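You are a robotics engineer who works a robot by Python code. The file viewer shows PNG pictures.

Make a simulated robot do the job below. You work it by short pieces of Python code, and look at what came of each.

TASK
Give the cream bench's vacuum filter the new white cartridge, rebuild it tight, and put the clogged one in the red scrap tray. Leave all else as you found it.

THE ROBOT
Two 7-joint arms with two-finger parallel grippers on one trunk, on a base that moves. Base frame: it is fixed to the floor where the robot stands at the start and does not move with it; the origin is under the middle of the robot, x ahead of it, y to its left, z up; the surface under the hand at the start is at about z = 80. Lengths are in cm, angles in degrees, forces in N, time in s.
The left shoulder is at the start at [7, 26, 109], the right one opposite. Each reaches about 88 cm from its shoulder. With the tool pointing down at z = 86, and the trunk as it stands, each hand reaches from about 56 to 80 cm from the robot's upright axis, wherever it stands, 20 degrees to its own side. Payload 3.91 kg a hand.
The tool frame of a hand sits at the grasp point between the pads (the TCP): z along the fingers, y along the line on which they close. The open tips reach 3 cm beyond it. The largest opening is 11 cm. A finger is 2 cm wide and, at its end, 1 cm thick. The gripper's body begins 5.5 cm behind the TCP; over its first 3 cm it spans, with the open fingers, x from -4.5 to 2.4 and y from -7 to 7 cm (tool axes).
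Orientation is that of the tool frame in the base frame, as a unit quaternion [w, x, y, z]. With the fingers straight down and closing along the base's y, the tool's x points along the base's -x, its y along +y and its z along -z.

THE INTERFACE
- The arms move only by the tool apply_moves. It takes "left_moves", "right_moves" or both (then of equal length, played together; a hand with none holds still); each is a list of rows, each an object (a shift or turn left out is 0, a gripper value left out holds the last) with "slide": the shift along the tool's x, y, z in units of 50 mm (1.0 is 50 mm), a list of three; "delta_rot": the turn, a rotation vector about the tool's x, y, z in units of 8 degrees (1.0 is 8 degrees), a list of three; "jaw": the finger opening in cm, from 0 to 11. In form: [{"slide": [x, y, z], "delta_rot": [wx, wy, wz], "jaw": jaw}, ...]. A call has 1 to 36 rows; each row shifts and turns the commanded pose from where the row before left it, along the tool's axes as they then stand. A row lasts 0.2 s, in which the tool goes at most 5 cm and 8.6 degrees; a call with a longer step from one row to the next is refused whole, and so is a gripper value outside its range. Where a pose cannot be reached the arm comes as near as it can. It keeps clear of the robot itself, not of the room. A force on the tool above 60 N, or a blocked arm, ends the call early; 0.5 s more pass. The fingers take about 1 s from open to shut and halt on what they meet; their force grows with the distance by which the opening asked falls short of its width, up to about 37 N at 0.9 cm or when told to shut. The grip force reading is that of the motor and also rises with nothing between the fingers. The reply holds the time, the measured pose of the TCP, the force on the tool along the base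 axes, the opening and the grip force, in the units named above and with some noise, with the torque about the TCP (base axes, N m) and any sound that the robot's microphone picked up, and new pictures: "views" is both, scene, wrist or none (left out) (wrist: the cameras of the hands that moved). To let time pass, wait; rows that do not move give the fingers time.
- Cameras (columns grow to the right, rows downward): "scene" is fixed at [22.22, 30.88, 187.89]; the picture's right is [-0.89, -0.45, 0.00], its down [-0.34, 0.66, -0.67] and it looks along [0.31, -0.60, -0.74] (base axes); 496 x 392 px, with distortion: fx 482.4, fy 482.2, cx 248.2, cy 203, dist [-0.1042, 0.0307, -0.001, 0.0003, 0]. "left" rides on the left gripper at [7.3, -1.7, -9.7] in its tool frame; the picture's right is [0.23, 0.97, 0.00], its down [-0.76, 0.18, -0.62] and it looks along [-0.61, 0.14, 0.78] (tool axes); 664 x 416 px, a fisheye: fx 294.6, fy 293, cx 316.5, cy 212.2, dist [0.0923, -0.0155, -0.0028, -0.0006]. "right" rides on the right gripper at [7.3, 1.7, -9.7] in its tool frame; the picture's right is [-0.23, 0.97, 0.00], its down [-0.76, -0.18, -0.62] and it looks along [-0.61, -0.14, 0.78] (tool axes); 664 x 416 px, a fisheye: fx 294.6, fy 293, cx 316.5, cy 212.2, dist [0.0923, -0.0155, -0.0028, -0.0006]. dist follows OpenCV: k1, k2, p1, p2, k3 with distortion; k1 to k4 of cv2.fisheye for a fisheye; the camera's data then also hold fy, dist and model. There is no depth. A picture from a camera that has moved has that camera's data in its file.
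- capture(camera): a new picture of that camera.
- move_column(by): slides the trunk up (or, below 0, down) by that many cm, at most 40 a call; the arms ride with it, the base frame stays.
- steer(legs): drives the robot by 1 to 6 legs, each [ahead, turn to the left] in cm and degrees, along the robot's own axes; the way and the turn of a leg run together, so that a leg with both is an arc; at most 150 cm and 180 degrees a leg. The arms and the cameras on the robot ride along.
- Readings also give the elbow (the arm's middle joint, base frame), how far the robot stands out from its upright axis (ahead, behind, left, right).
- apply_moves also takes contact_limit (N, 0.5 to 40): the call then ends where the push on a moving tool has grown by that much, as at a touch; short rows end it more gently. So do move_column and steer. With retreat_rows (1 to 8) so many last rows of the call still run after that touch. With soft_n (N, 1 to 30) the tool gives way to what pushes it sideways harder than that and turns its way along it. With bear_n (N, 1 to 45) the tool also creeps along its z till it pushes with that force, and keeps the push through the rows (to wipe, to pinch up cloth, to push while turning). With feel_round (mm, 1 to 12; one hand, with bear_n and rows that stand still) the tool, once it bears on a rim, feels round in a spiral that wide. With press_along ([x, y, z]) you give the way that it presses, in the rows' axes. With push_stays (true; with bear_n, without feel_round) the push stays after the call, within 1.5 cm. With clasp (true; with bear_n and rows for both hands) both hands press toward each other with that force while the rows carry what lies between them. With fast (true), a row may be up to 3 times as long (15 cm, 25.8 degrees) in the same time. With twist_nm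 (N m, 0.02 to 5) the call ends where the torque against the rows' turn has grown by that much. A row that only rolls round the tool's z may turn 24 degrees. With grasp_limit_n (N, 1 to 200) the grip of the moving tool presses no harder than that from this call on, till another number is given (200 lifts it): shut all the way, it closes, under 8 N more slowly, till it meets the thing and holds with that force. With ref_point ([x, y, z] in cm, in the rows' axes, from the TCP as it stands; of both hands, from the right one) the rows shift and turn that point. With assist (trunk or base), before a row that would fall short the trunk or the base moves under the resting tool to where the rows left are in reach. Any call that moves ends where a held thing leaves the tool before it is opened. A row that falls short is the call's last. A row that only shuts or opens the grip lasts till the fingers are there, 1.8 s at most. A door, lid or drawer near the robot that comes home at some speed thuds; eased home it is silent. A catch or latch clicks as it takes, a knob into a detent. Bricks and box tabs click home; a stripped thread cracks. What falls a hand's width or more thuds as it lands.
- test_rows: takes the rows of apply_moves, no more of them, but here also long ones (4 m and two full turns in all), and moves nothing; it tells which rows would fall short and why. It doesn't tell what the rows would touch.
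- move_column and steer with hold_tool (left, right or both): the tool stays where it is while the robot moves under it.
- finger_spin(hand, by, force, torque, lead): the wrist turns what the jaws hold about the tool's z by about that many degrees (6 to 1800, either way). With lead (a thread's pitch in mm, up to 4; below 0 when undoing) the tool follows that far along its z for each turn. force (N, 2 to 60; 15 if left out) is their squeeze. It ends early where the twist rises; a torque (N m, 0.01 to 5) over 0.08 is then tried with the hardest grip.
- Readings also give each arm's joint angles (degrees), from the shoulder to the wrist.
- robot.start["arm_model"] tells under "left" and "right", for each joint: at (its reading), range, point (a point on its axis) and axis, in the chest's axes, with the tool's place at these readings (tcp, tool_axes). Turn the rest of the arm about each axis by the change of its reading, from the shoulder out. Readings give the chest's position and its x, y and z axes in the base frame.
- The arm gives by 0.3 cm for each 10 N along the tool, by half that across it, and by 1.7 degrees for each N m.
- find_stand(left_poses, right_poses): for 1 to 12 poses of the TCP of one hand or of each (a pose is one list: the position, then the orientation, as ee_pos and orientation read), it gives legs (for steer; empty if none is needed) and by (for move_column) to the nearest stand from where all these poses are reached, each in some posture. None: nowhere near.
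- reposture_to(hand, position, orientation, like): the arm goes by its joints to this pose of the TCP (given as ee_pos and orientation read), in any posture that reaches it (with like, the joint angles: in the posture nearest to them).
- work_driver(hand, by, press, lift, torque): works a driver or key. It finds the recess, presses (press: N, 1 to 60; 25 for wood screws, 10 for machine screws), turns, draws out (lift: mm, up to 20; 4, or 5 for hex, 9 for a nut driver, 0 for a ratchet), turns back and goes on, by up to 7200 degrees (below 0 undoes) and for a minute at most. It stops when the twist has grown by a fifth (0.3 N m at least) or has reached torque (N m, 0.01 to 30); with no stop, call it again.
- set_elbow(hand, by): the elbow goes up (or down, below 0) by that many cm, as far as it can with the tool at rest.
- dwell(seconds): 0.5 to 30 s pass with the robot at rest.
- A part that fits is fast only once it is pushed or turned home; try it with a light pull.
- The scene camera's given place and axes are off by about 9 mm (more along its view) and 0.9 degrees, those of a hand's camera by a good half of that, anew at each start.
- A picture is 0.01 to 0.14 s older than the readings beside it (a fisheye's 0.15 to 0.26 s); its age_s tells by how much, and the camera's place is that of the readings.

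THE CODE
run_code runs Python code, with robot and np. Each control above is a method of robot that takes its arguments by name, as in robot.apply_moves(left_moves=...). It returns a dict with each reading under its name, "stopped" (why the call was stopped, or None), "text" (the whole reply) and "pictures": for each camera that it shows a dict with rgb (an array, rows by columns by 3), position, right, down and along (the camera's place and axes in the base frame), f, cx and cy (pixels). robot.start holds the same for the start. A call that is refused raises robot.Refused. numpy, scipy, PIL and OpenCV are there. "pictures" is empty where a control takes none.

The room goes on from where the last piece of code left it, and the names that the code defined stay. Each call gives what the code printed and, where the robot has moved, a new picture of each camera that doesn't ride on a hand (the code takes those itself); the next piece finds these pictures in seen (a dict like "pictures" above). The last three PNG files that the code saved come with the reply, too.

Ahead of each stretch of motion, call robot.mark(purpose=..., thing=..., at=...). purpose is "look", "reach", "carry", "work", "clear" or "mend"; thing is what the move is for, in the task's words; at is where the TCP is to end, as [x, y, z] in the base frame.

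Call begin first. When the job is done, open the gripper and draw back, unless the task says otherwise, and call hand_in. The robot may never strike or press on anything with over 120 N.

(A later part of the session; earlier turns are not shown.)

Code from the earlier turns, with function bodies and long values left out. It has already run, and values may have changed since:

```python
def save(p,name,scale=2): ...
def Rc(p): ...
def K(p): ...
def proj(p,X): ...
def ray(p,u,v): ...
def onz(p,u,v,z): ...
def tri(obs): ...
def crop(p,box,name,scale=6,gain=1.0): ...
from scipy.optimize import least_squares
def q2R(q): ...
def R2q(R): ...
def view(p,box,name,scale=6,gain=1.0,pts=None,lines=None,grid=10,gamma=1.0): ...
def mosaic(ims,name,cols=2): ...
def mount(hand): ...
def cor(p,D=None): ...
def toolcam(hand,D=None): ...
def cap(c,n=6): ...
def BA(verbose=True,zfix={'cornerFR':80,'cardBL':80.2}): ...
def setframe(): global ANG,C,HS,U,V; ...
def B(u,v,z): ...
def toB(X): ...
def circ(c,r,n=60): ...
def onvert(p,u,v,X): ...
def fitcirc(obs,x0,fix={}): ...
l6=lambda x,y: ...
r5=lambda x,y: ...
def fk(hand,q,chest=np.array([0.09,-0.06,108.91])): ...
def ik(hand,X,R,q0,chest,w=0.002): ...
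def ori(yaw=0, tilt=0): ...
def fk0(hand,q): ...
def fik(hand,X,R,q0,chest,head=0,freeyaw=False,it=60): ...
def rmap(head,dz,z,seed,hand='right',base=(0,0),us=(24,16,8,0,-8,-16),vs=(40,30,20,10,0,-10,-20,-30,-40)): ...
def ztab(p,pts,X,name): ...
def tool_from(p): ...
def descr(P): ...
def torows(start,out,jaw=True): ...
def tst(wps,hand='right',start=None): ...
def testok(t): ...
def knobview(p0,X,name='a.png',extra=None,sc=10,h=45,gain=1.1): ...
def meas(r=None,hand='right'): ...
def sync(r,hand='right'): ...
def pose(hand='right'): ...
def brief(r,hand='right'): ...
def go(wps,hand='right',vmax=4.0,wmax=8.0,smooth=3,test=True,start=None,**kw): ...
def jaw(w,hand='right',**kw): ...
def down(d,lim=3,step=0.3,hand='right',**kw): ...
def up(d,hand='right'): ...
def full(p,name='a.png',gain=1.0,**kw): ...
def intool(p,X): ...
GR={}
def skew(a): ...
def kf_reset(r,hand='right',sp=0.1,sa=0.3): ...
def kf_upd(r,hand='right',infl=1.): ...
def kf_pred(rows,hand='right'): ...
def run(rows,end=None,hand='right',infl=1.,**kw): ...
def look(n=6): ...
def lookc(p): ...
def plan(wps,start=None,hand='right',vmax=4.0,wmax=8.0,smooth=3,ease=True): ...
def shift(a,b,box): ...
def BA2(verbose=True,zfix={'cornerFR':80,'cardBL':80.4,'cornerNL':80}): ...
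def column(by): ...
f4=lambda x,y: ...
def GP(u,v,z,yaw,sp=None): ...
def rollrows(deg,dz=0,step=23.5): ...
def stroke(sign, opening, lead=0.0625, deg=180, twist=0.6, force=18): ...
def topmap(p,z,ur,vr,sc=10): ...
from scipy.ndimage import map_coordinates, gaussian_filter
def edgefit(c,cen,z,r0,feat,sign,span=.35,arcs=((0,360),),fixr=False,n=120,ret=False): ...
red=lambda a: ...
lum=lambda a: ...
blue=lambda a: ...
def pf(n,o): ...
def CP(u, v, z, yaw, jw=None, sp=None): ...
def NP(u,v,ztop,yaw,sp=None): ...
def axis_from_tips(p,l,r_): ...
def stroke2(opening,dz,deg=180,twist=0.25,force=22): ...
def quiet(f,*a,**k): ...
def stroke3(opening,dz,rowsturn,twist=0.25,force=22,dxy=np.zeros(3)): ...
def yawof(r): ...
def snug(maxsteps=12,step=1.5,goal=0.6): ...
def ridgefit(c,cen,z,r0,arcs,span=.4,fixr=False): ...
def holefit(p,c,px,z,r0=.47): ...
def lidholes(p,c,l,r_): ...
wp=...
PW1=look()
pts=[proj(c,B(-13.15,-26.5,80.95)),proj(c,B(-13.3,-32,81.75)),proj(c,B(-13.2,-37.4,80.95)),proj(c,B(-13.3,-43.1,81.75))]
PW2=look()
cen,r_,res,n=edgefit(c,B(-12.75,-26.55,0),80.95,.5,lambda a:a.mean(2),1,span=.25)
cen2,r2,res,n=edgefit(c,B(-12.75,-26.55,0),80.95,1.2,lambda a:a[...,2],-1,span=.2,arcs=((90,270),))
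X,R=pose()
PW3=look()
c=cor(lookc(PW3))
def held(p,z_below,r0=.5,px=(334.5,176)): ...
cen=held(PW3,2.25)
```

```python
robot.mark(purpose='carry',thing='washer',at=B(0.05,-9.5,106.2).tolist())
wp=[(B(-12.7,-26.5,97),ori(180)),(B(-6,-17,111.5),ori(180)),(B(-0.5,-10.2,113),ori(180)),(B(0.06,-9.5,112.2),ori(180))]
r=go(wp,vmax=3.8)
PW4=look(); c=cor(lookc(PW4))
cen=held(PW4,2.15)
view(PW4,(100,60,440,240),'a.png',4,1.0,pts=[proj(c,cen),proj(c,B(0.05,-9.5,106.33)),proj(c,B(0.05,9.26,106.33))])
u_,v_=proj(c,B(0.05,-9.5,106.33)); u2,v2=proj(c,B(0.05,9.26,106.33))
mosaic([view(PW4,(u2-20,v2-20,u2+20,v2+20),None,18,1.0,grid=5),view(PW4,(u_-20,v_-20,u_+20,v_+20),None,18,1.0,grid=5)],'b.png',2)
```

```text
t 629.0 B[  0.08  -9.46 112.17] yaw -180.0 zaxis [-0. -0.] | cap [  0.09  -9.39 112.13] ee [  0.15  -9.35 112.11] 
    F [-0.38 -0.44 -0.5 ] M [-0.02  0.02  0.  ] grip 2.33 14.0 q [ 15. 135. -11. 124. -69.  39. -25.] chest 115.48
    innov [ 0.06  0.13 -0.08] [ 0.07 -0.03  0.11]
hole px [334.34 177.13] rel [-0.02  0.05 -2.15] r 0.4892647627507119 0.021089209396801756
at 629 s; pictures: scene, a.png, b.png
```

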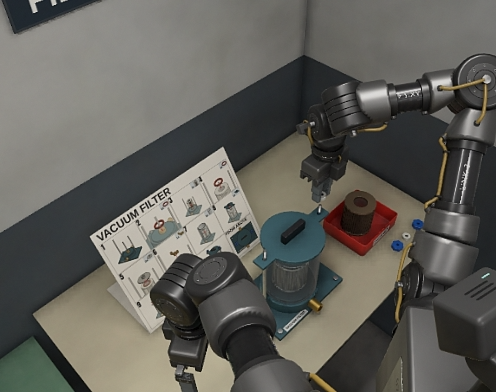

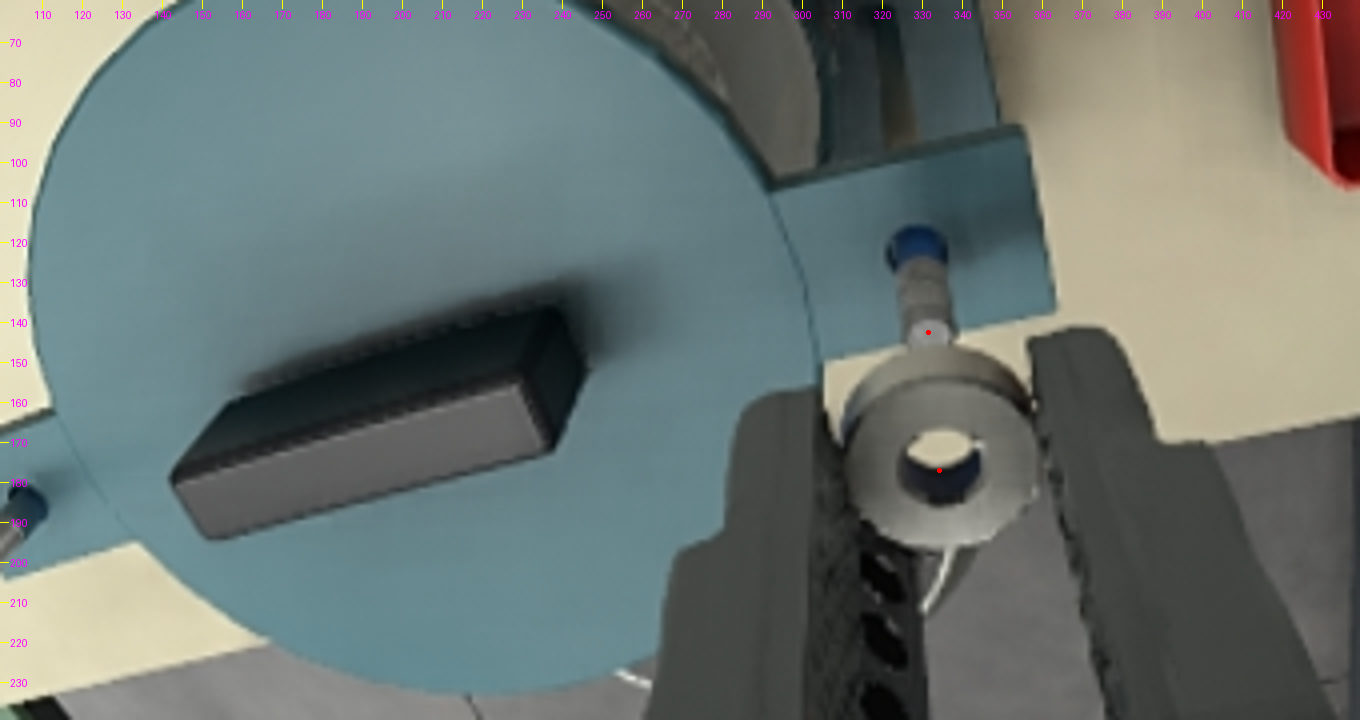

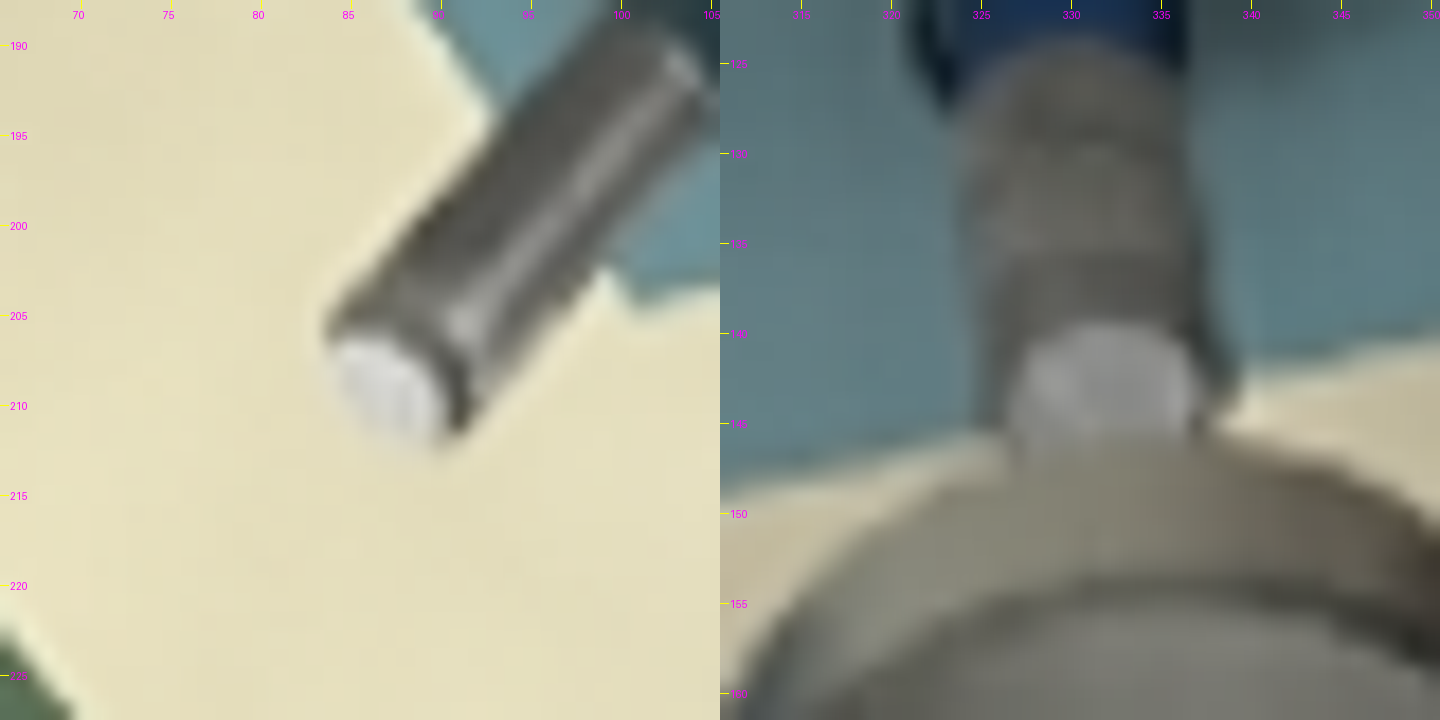

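```python
m,ang=axis_from_tips(PW4,(87.2,209.3),(332.0,144.0)); print(toB(m),ang)
tip=onz(c,332.0,144.0,m[2]); print(toB(tip),toB(cen))
d=tip-cen; d[2]=0; print(d@U,d@V)
assert np.linalg.norm(d)<.4
X,R=pose(); T=X+d; T[2]=m[2]+3.1+0.45
r=go([(T,ori(180))],vmax=1.0,smooth=1,test=False)
r=down(1.6,3,0.2)
PW5=look(); view(PW5,(280,100,400,220),'a.png',8,1.1)
```

```text
[ -0.04  -0.12 106.3 ] -0.0969866135003581
[ -0.05  -9.5  106.3 ] [  0.06  -9.41 110.02]
-0.10770360604734495 -0.08726344863826802
t 630.1 B[  0.01  -9.54 109.81] yaw 180.0 zaxis [-0. -0.] | cap [  0.01  -9.51 109.68] ee [  0.18  -9.57 109.74] 
    F [ 0.82  0.38 -0.9 ] M [-0.02  0.   -0.03] grip 2.33 13.8 q [ 15. 132. -13. 126. -68.  35. -23.] chest 115.48
    innov [ 0.12  0.   -0.14] [ 0.05 -0.02  0.07]
t 632.1 B[  0.01  -9.52 108.74] yaw -180.0 zaxis [-0. -0.] | cap [ -0.01  -9.44 108.85] ee [  0.03  -9.52 108.63] 
    F [ 0.76 -0.38  1.4 ] M [-0.02 -0.03  0.04] grip 2.33 13.8 q [ 15. 131. -13. 127. -68.  34. -22.] chest 115.48
   >> stopped in row 7 (right hand): the force on the tool changed by as much as was asked; the commanded pose now lies on the row's line, as far along as the tool got ["stopped in row 7 (right hand): the force on the tool changed by as much as was asked; the commanded pose now lies on the row's line, as far along as the tool got"]
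    innov [0.   0.06 0.33] [-0.05 -0.1   0.15]
at 632 s; pictures: scene, a.png
```

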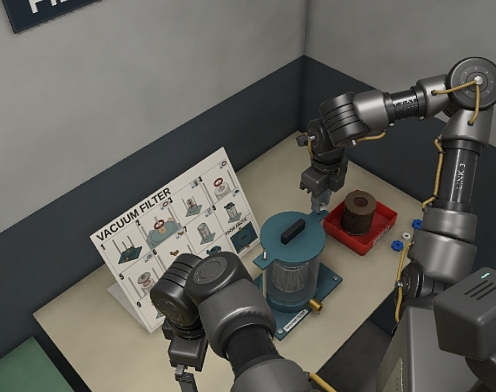

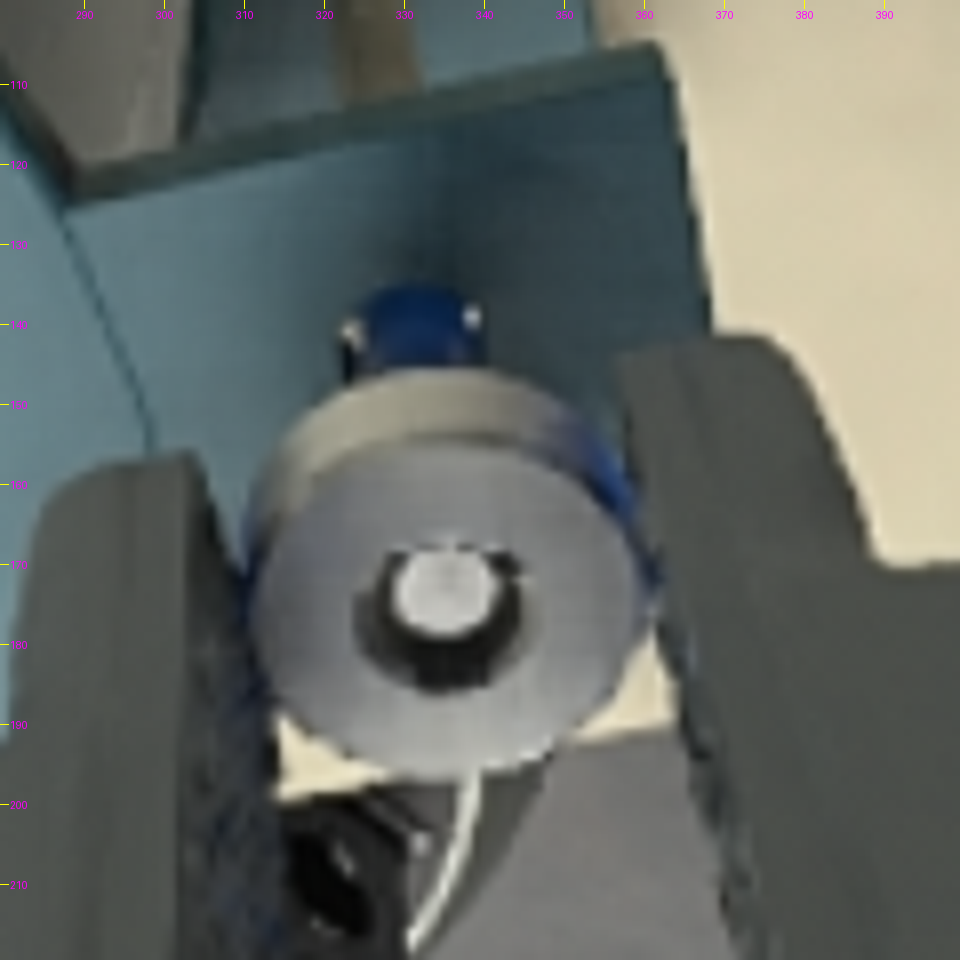

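```python
X,R=pose()
r=run([{'slide':(R.T@(-0.04*V)/5).tolist()}]+[{'slide':[0,0,.3/5]}]*6+[{'slide':[0,0,.2/5]}]*5,contact_limit=6,soft_n=1.5)
PW6=look(); view(PW6,(280,100,400,220),'a.png',8,1.1)
```

```text
t 634.9 B[  0.02  -9.53 106.32] yaw -180.0 zaxis [-0. -0.] | cap [  0.01  -9.45 106.31] ee [  0.04  -9.61 106.34] 
    F [ 2.04 -2.27  0.5 ] M [-0.01 -0.03  0.01] grip 2.33 14.6 q [ 14. 128. -15. 128. -67.  30. -21.] chest 115.47
   >> stopped in row 12 (right hand): the force on the tool changed by as much as was asked; the commanded pose now lies on the row's line, as far along as the tool got ["stopped in row 12 (right hand): the force on the tool changed by as much as was asked; the commanded pose now lies on the row's line, as far along as the tool got"]
    innov [0.02 0.03 0.39] [-0.08 -0.1   0.06]
at 635 s; pictures: scene, a.png
```

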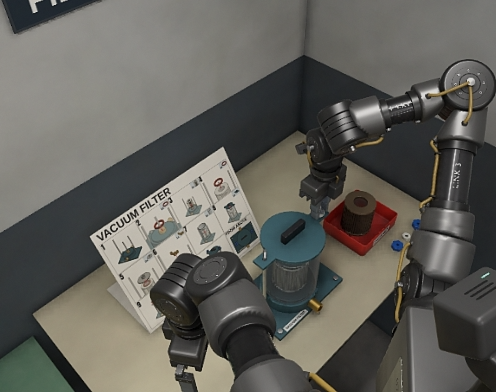

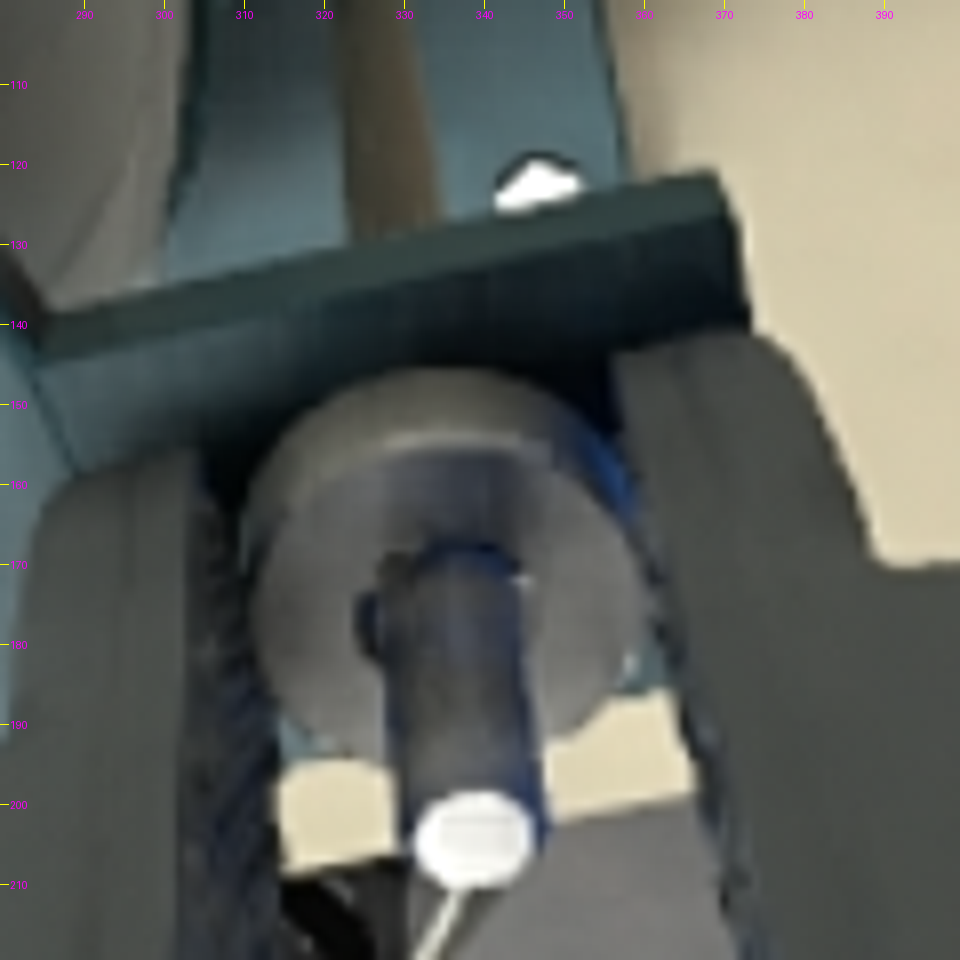

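```python
robot.mark(purpose='clear',thing='washer',at=B(0.02,-9.53,110.5).tolist())
r=jaw(3.7)
PW7=look()
robot.mark(purpose='reach',thing='second washer',at=B(-12.7,-37.4,83.2).tolist())
X,R=pose()
wp=[(X+[0,0,4.6],ori(180)),(B(-7,-20,110),ori(180)),(B(-12.7,-37.4,97),ori(180)),(B(-12.7,-37.4,85.2),ori(180))]
r=go(wp,vmax=3.8)
PW8=look(); c=cor(lookc(PW8))
cen,r_,res,n=edgefit(c,B(-12.7,-37.4,0),80.95,.5,lambda a:a.mean(2),1,span=.35)
print(toB(cen),r_,res,proj(c,cen))
mosaic([view(PW7,(280,100,400,220),None,6,1.1),view(PW8,(200,60,460,240),None,4,1.1,pts=[proj(c,cen)])],'a.png',2)
```

```text
t 635.7 B[  0.    -9.51 106.34] yaw -180.0 zaxis [ 0. -0.] | cap [ -0.03  -9.41 106.34] ee [  0.    -9.57 106.37] 
    F [ 0.33 -0.51  0.49] M [ 0.04 -0.02  0.  ] grip 3.71 0.0 q [ 14. 128. -15. 128. -67.  30. -21.] chest 115.48
    innov [-0.04  0.04  0.03] [-0.07 -0.08  0.06]
t 639.3 B[-12.62 -37.37  85.11] yaw -180.0 zaxis [0. 0.] | cap [-12.53 -37.28  85.01] ee [-12.56 -37.41  85.04] 
    F [0.31 0.32 0.1 ] M [ 0.   -0.04  0.01] grip 3.71 0.0 q [  68.  131. -102.  107.  -59.    5.  -79.] chest 115.78
    innov [ 0.16  0.05 -0.18] [-0.03 -0.08  0.09]
[-12.6  -37.47  80.95] 0.5024848728484403 0.012199692167612686 [334.5  155.35]
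at 639 s; pictures: scene
```

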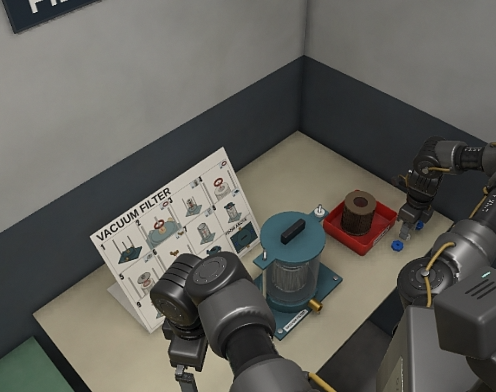

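```python
view(PW7,(280,100,400,220),'b.png',6,1.1); view(PW8,(200,60,460,240),'c.png',4,1.1,pts=[proj(c,cen)])
```

```text
at 639 s; pictures: b.png, c.png
```

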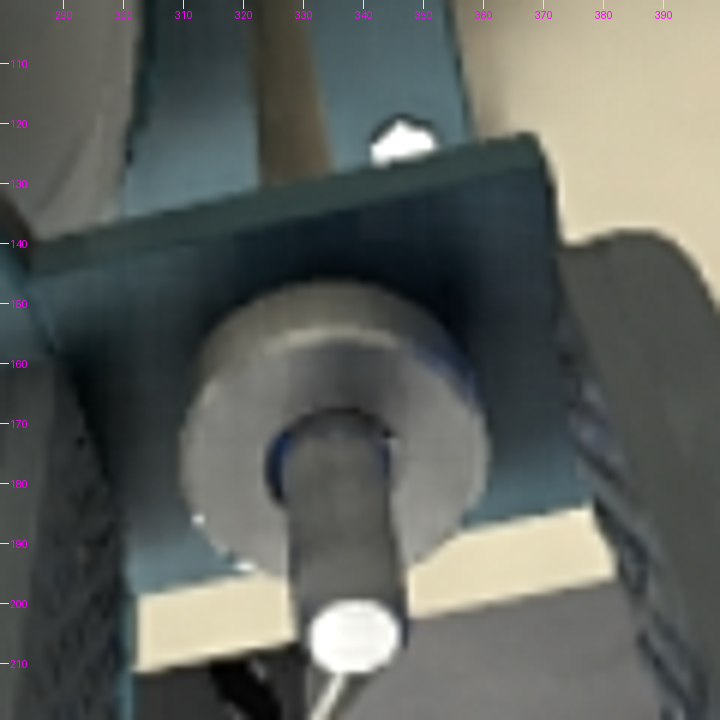

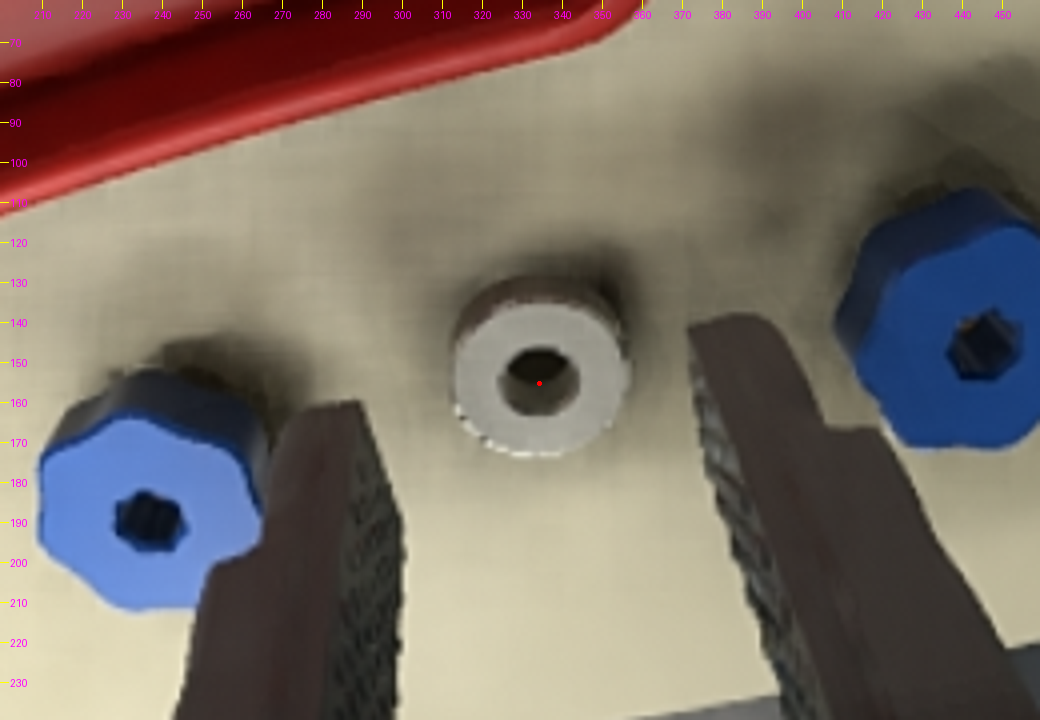

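```python
r=go([(B(-12.63,-37.45,83.27),ori(180))],vmax=0.9,smooth=1)
r=jaw(0,grasp_limit_n=15)
PW9=look(); c=cor(lookc(PW9))
cen=held(PW9,2.22)
view(PW9,(260,100,440,240),'a.png',5,1.1,pts=[proj(c,cen)])
```

```text
t 640.4 B[-12.6  -37.46  83.28] yaw -180.0 zaxis [ 0. -0.] | cap [-12.56 -37.42  83.31] ee [-12.53 -37.53  83.28] 
    F [ 0.1  -0.28 -0.6 ] M [ 0.03 -0.01  0.  ] grip 3.71 0.1 q [  70.  130. -106.  106.  -56.    4.  -80.] chest 115.78
    innov [ 0.08 -0.02  0.02] [ 0.01 -0.13  0.1 ]
t 641.7 B[-12.59 -37.46  83.28] yaw -180.0 zaxis [0. 0.] | cap [-12.57 -37.43  83.31] ee [-12.54 -37.53  83.29] 
    F [-0.04 -0.07  0.15] M [-0.01 -0.03 -0.01] grip 2.33 14.1 q [  70.  130. -106.  106.  -56.    4.  -80.] chest 115.78
    innov [ 0.04 -0.02  0.03] [ 0.06 -0.04  0.01]
hole px [334.64 174.15] rel [ 0.09  0.01 -2.22] r 0.4853945511623083 0.01749327366882042
at 642 s; pictures: scene, a.png
```

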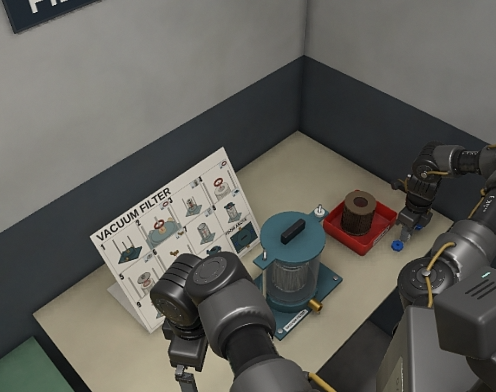

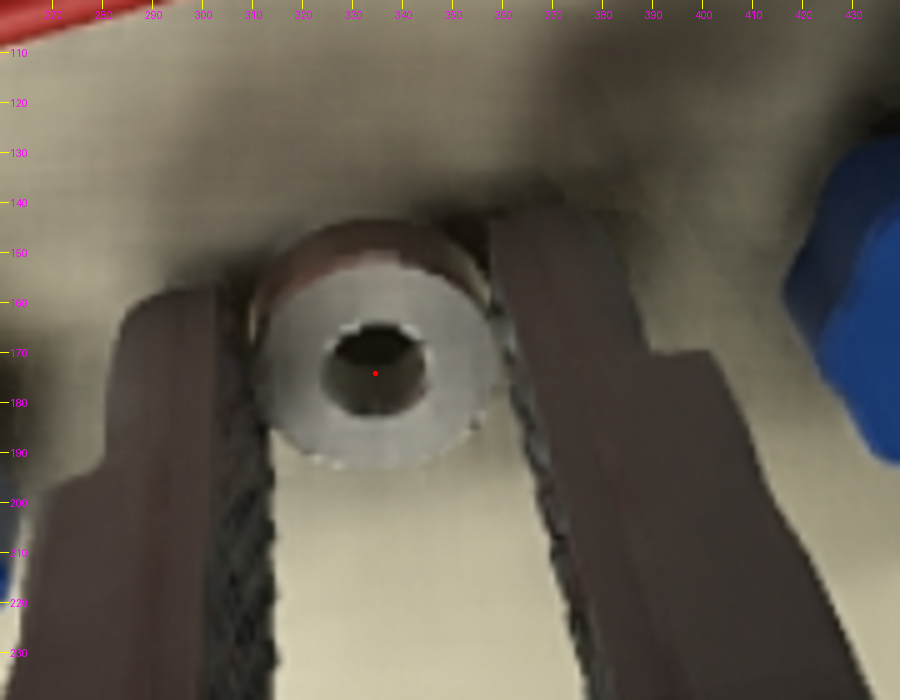

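```python
robot.mark(purpose='carry',thing='second washer',at=B(0.05,9.26,106.3).tolist())
wp=[(B(-12.6,-37.46,97),ori(180)),(B(-9,-20,110.5),ori(180)),(B(-2,4.5,113.3),ori(180)),(B(0.05,9.26,112.5),ori(180))]
r=go(wp,vmax=4.0)
PW10=look(); c=cor(lookc(PW10))
cen=held(PW10,2.35)
view(PW10,(260,40,600,240),'a.png',4,1.0,pts=[proj(c,cen),proj(c,B(0.05,-9.5,106.33)),proj(c,B(0.05,9.26,106.33))])
u_,v_=proj(c,B(0.05,-9.5,106.33)); u2,v2=proj(c,B(0.05,9.26,106.33))
mosaic([view(PW10,(u2-20,v2-20,u2+20,v2+20),None,18,1.0,grid=5),view(PW10,(u_-20,v_-20,u_+20,v_+20),None,18,1.0,grid=5)],'b.png',2)
```

```text
t 646.1 B[ -0.02   9.25 112.5 ] yaw -180.0 zaxis [0. 0.] | cap [ -0.14   9.17 112.54] ee [ -0.08   9.2  112.39] 
    F [-0.04  0.73  0.8 ] M [ 0.02 -0.02  0.01] grip 2.31 14.1 q [-15. 138.  30. 125. -65.  40.   8.] chest 115.68
    innov [-0.16 -0.07 -0.03] [ 0.05 -0.02 -0.01]
hole px [334.73 173.08] rel [ 0.07 -0.   -2.35] r 0.5316745355515289 0.00990896834809063
at 646 s; pictures: scene, a.png, b.png
```

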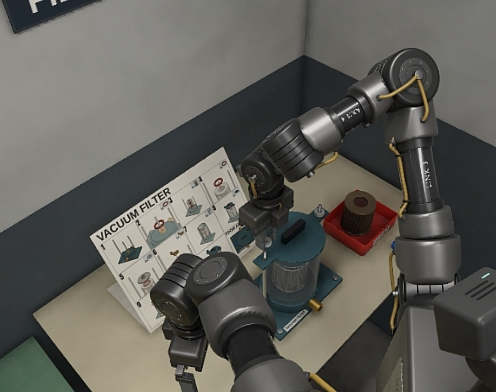

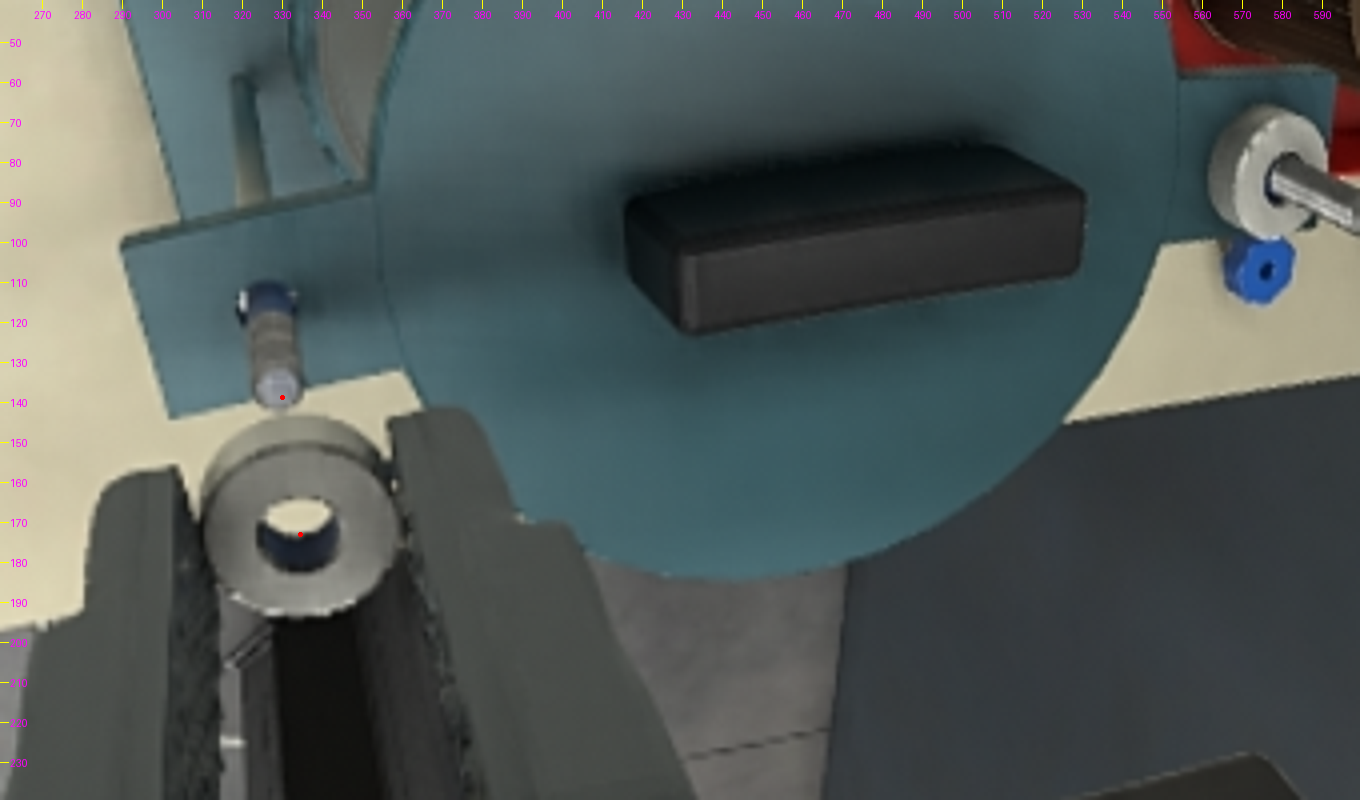

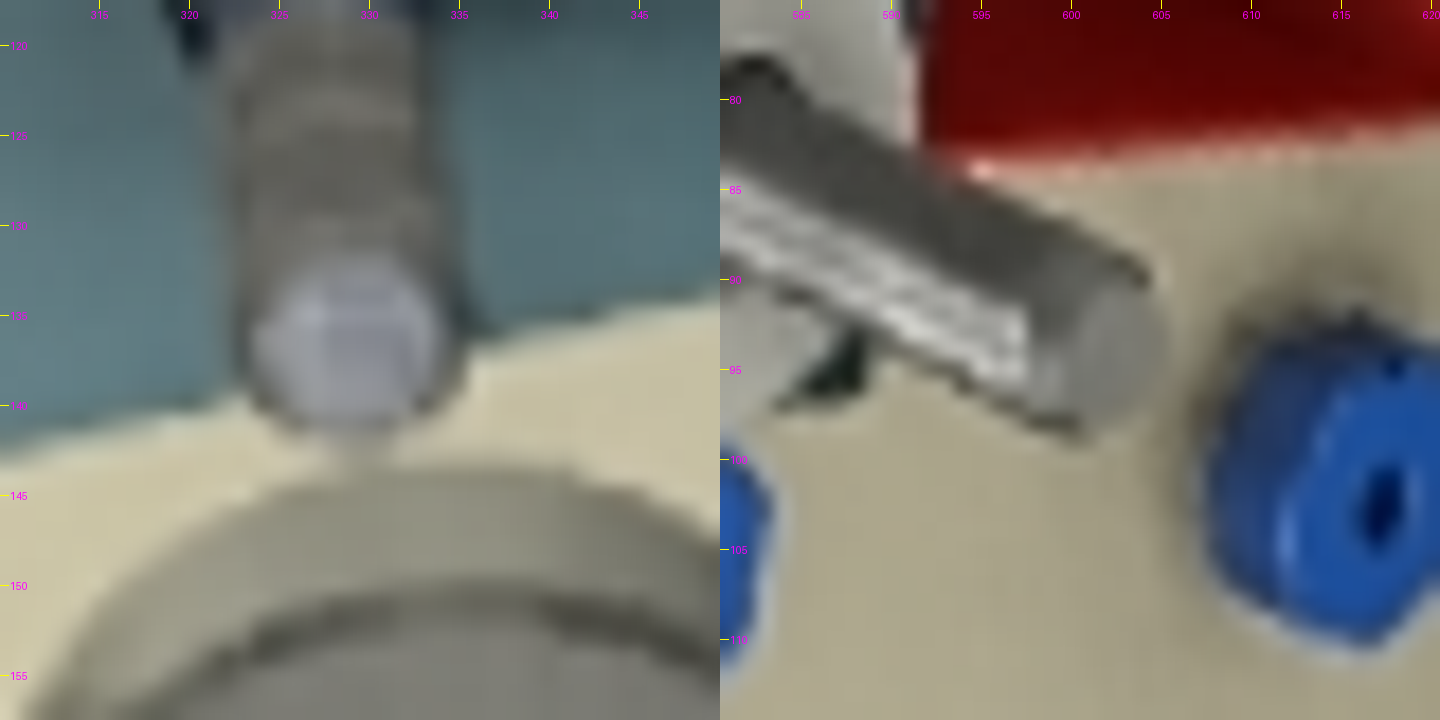

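```python
m,ang=axis_from_tips(PW10,(329.0,136.3),(602.8,94.3)); print(toB(m),ang)
zt=(m[2]+106.32)/2
tip=onz(c,329.0,136.3,zt); print(toB(tip),toB(cen))
d=tip-cen; d[2]=0; print(d@U,d@V)
assert np.linalg.norm(d)<.4
X,R=pose(); T=X+d; T[2]=zt+3.3+0.45
r=go([(T,ori(180))],vmax=1.0,smooth=1,test=False)
r=run([{'slide':[0,0,.2/5]}]*6+[{'slide':[0,0,.3/5]}]*6+[{'slide':[0,0,.2/5]}]*5,contact_limit=6,soft_n=1.5)
PW11=look(); view(PW11,(280,100,400,220),'a.png',7,1.1)
```

```text
[  0.22  -0.1  106.42] -0.26959954332037445
[  0.24   9.28 106.37] [  0.05   9.24 110.15]
0.19829886411312816 0.0381864007030676
t 647.2 B[  0.16   9.27 110.14] yaw -180.0 zaxis [0. 0.] | cap [  0.12   9.28 110.15] ee [  0.14   9.2  110.2 ] 
    F [ 0.18  1.01 -0.1 ] M [ 0.03 -0.01  0.03] grip 2.31 13.7 q [-17. 136.  29. 127. -63.  36.   9.] chest 115.68
    innov [-0.05 -0.04  0.06] [ 0.04 -0.   -0.02]
t 651.1 B[  0.14   9.26 106.59] yaw -180.0 zaxis [0. 0.] | cap [  0.12   9.27 106.67] ee [  0.16   9.25 106.52] 
    F [-0.76  0.69  0.8 ] M [-0.01  0.02 -0.01] grip 2.31 13.7 q [-21. 135.  28. 129. -61.  30.  12.] chest 115.68
   >> stopped in row 17 (right hand): the force on the tool changed by as much as was asked; the commanded pose now lies on the row's line, as far along as the tool got ["stopped in row 17 (right hand): the force on the tool changed by as much as was asked; the commanded pose now lies on the row's line, as far along as the tool got"]
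    innov [-0.02 -0.01  0.45] [ 0.01 -0.01  0.05]
at 651 s; pictures: scene, a.png
```

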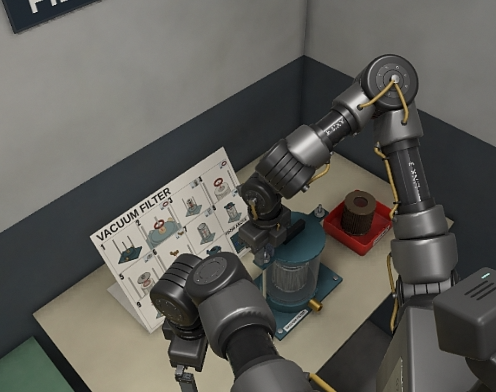

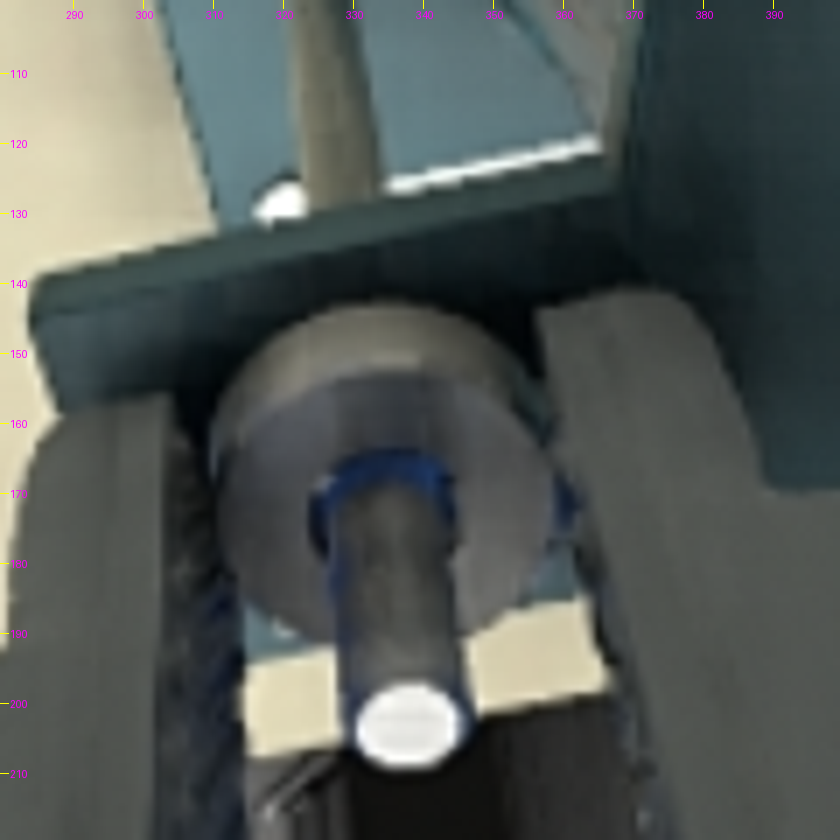

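```python
robot.mark(purpose='clear',thing='second washer',at=B(0.14,9.26,111).tolist())
r=jaw(3.7)
PW12=look()
robot.mark(purpose='reach',thing='blue knob',at=B(-12.7,-32.05,83.2).tolist())
X,R=pose()
wp=[(X+[0,0,4.8],ori(180),3.7),(B(-8,-10,111.5),ori(180),4.4),(B(-12.7,-32.05,97),ori(180),4.4),(B(-12.7,-32.05,86.0),ori(180),4.4)]
r=go(wp,vmax=4.0)
PK1=look(); c=cor(lookc(PK1))
def knobfit(p,c,guess,z,r0=.43):
    q=dict(c,rgb=p['rgb'])
    cen,r_,res,n=edgefit(q,guess,z,r0,lambda a:a[...,2],1,span=.35)
    cen2,r2,res2,n=edgefit(q,cen,z,1.6,lambda a:a[...,2]-a[...,0],-1,span=.3,arcs=((95,265),))
    print('hole',toB(cen),round(r_,3),'px',proj(c,cen),' outer',toB(cen2),round(r2,3)); return cen
cen=knobfit(PK1,c,B(-12.7,-32.05,0),81.75)
view(PW12,(280,100,400,220),'b.png',5,1.1); view(PK1,(240,80,440,240),'c.png',5,1.2,pts=[proj(c,cen)],lines=[proj(c,circ(cen,1.67))])
print([ (j['range']) for j in robot.start['arm_model']['right']['joints']] if 'joints' in robot.start['arm_model']['right'] else robot.start['arm_model']['right'])
```

```text
t 651.6 B[  0.16   9.25 106.58] yaw -180.0 zaxis [0. 0.] | cap [  0.15   9.25 106.64] ee [  0.2    9.23 106.49] 
    F [-0.59 -0.13  0.36] M [ 0.03 -0.01  0.03] grip 3.72 0.1 q [-21. 135.  28. 129. -61.  30.  12.] chest 115.68
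    innov [ 0.04 -0.02 -0.03] [ 0.02 -0.01  0.05]
t 655.6 B[-12.62 -32.07  85.85] yaw -179.9 zaxis [0. 0.] | cap [-12.54 -32.08  85.7 ] ee [-12.58 -32.17  85.73] 
    F [-0.35  1.04  0.4 ] M [-0.03 -0.02  0.  ] grip 4.32 0.1 q [ 66. 131. -98. 118. -59.   2. -69.] chest 115.79
    innov [ 0.14 -0.07 -0.29] [ 0.12 -0.13  0.13]
hole [-12.86 -32.08  81.75] 0.488 px [334.02 160.72]  outer [-12.78 -32.09  81.75] 1.568
{'at': [-7.86, 145.41, 12.49, 94.7, -82.22, 54.3, 109.3], 'range': [[-66.0, 170.0], [-23.0, 147.0], [-147.0, 147.0], [2.0, 144.0], [-84.0, 84.0], [-115.0, 115.0], [-172.0, 172.0]], 'point': [[6.99, -18.75, 0.01], [6.99, -25.99, 0.01], [8.26, -32.43, 9.27], [14.3, -46.91, 30.84], [37.44, -43.42, 31.53], [39.52, -49.36, 27.01], [39.52, -49.36, 21.51]], 'axis': [[0.0, -1.0, 0.0002], [-0.9906, 0.0, 0.1367], [0.1125, -0.5675, 0.8157], [-0.1385, 0.8039, 0.5784], [0.1928, -0.551, 0.8119], [0.9437, 0.3308, 0.0003], [0.0003, 0.0003, -1.0]], 'slides': [False, False, False, False, False, False, False], 'tcp': [39.53, -49.36, 8.01], 'tool_axes': [[-1.0, -0.0003, -0.0003], [-0.0003, 1.0, 0.0003], [0.0003, 0.0003, -1.0]]}
at 656 s; pictures: scene, b.png, c.png
```

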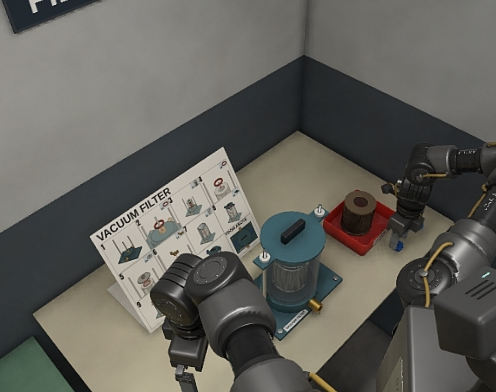

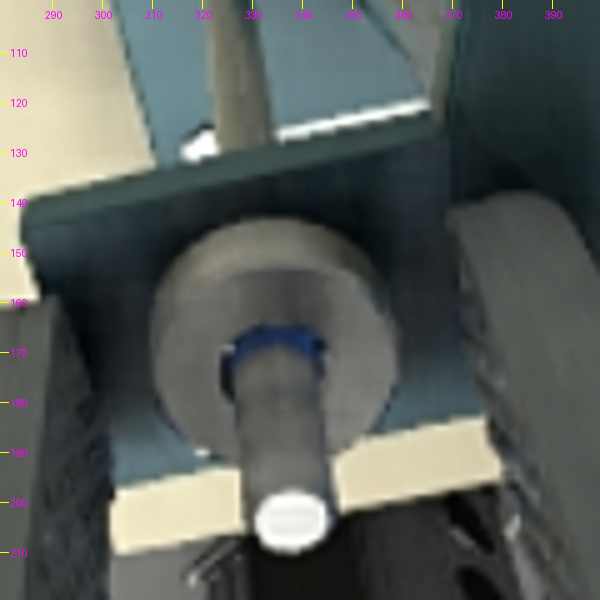

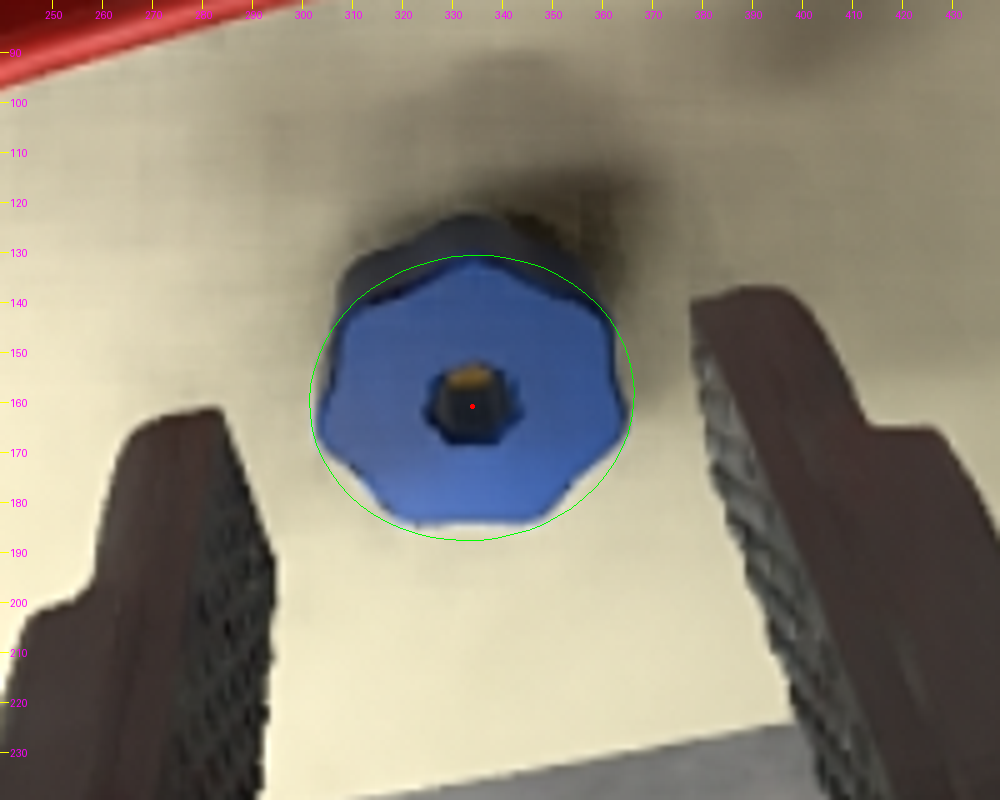

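```python
r=go([(B(-12.77,-32.1,83.25),ori(180))],vmax=1.0,smooth=1)
r=jaw(0,grasp_limit_n=22)
PK2=look(); c=cor(lookc(PK2))
X=pose()[0]
cen=knobfit(PK2,c,X,X[2]-1.42); print(toB(cen)-toB(X))
view(PK2,(260,110,420,250),'c.png',6,1.2,pts=[proj(c,cen)],lines=[proj(c,circ(cen,1.62))])
wp=[(B(-12.77,-32.1,97),ori(190)),(B(-9,-22,109),ori(240)),(B(-2,-12,113.5),ori(300)),(B(0.05,-9.5,112.8),ori(322))]
t=tst(wp)
```

```text
t 656.9 B[-12.78 -32.09  83.29] yaw 180.0 zaxis [-0. -0.] | cap [-12.77 -32.06  83.41] ee [-12.83 -32.04  83.31] 
    F [ 0.04 -1.04  0.3 ] M [-0.04 -0.01  0.01] grip 4.32 0.0 q [  68.  129. -104.  117.  -56.   -1.  -70.] chest 115.78
    innov [-0.03  0.05  0.11] [ 0.13 -0.1   0.01]
t 658.0 B[-12.79 -32.08  83.3 ] yaw 180.0 zaxis [-0.  0.] | cap [-12.78 -32.07  83.41] ee [-12.85 -32.05  83.3 ] 
    F [0.1  0.04 0.01] M [-0.01 -0.01 -0.01] grip 3.32 19.8 q [  68.  129. -104.  117.  -56.   -1.  -70.] chest 115.78
    innov [-0.04  0.03  0.07] [ 0.14 -0.08  0.01]
hole [-12.95 -32.08  81.88] 0.499 px [337.01 188.06]  outer [-12.95 -32.09  81.88] 1.511
[-0.15  0.   -1.42]
{'stopped': None, 'text': 'every row is in reach', 'every row is in reach': ''}
at 658 s; pictures: scene, c.png
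```

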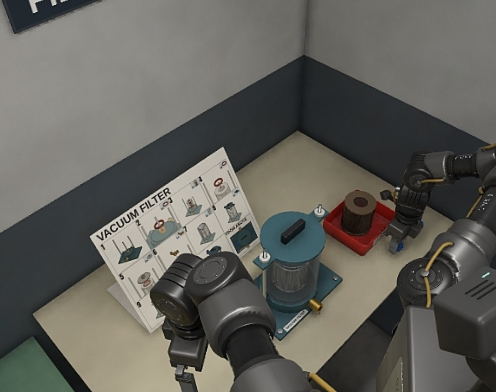

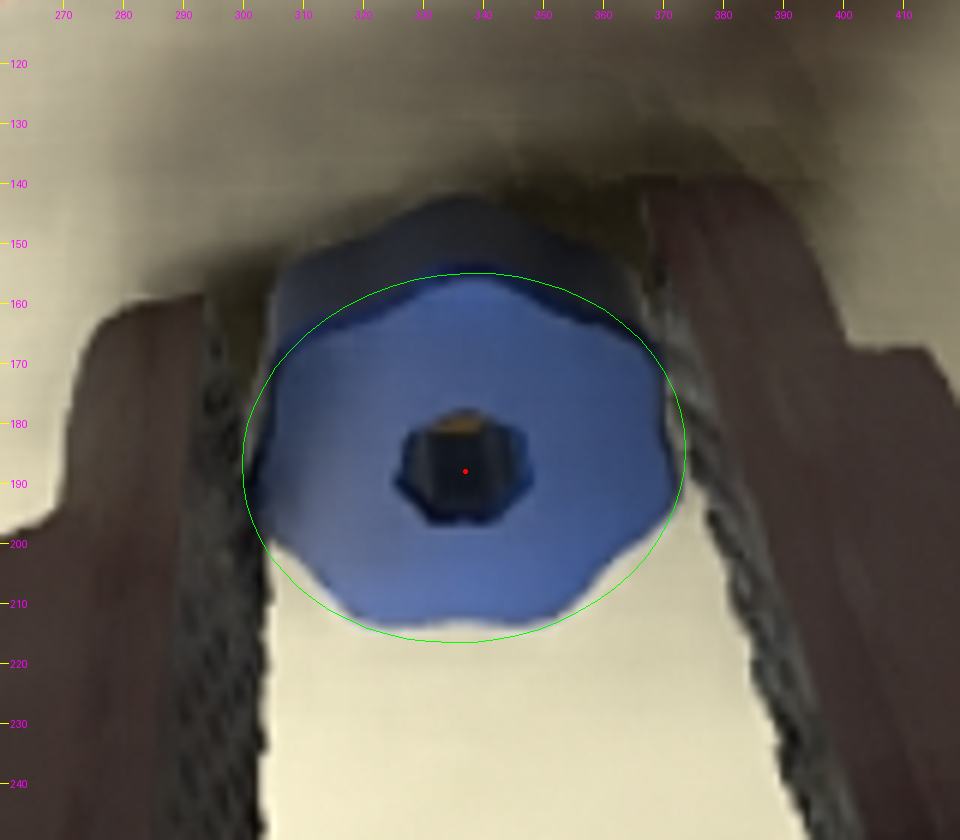

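```python
def outline(p,c,cen,z,r0=1.55):
    q=dict(c,rgb=p['rgb']); F=q['rgb'].astype(float); F=F[...,2]-F[...,0]
    an=np.radians(np.arange(0,360,3)); dirs=np.cos(an)[:,None]*U+np.sin(an)[:,None]*V
    rs=np.linspace(1.2,1.95,76); Xs=np.array([*cen[:2],z])+rs[None,:,None]*dirs[:,None,:]; uv=proj(q,Xs)
    val=map_coordinates(F,[uv[...,1],uv[...,0]],order=3,mode='nearest'); g=-np.gradient(gaussian_filter(val,(0,2)),axis=1)
    k=g.argmax(1); P_=Xs[np.arange(len(an)),k]
    def res(x):
        d=P_[:,:2]-x[:2]; th=np.arctan2(d[:,1],d[:,0]); return np.hypot(*d.T)-(x[2]+x[3]*np.cos(7*th)+x[4]*np.sin(7*th))
    s=least_squares(res,[*cen[:2],r0,0,0],loss='cauchy',f_scale=.03)
    return np.array([*s.x[:2],z]),s.x[2],np.hypot(*s.x[3:5]),P_
for zb in (1.25,1.42,1.6):
    z=X[2]-zb; ce,rm,amp,P_=outline(PK2,c,onz(c,337,188,z),z); print(zb,toB(ce)-toB(X),rm,amp,proj(c,ce))
foot=onz(c,336.5,142.3,80.0); print('foot',toB(foot)-toB(X))
for z in np.arange(81.4,82.1,.1): print(round(z,2),proj(c,[*foot[:2],z]))
view(PK2,(290,130,385,225),'c.png',10,1.6,pts=proj(c,P_),grid=5)
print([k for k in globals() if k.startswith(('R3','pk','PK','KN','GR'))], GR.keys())
```

```text
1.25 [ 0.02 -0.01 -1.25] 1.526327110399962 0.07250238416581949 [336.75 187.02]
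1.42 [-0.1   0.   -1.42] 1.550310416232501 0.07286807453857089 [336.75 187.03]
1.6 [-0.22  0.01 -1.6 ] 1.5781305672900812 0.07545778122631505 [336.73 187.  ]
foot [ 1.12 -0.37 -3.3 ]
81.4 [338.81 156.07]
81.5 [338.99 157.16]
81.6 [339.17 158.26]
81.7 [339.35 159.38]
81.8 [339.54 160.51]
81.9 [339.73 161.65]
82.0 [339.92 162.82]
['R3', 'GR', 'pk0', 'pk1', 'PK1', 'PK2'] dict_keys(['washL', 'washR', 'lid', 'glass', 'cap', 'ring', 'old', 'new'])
at 658 s; pictures: c.png
```

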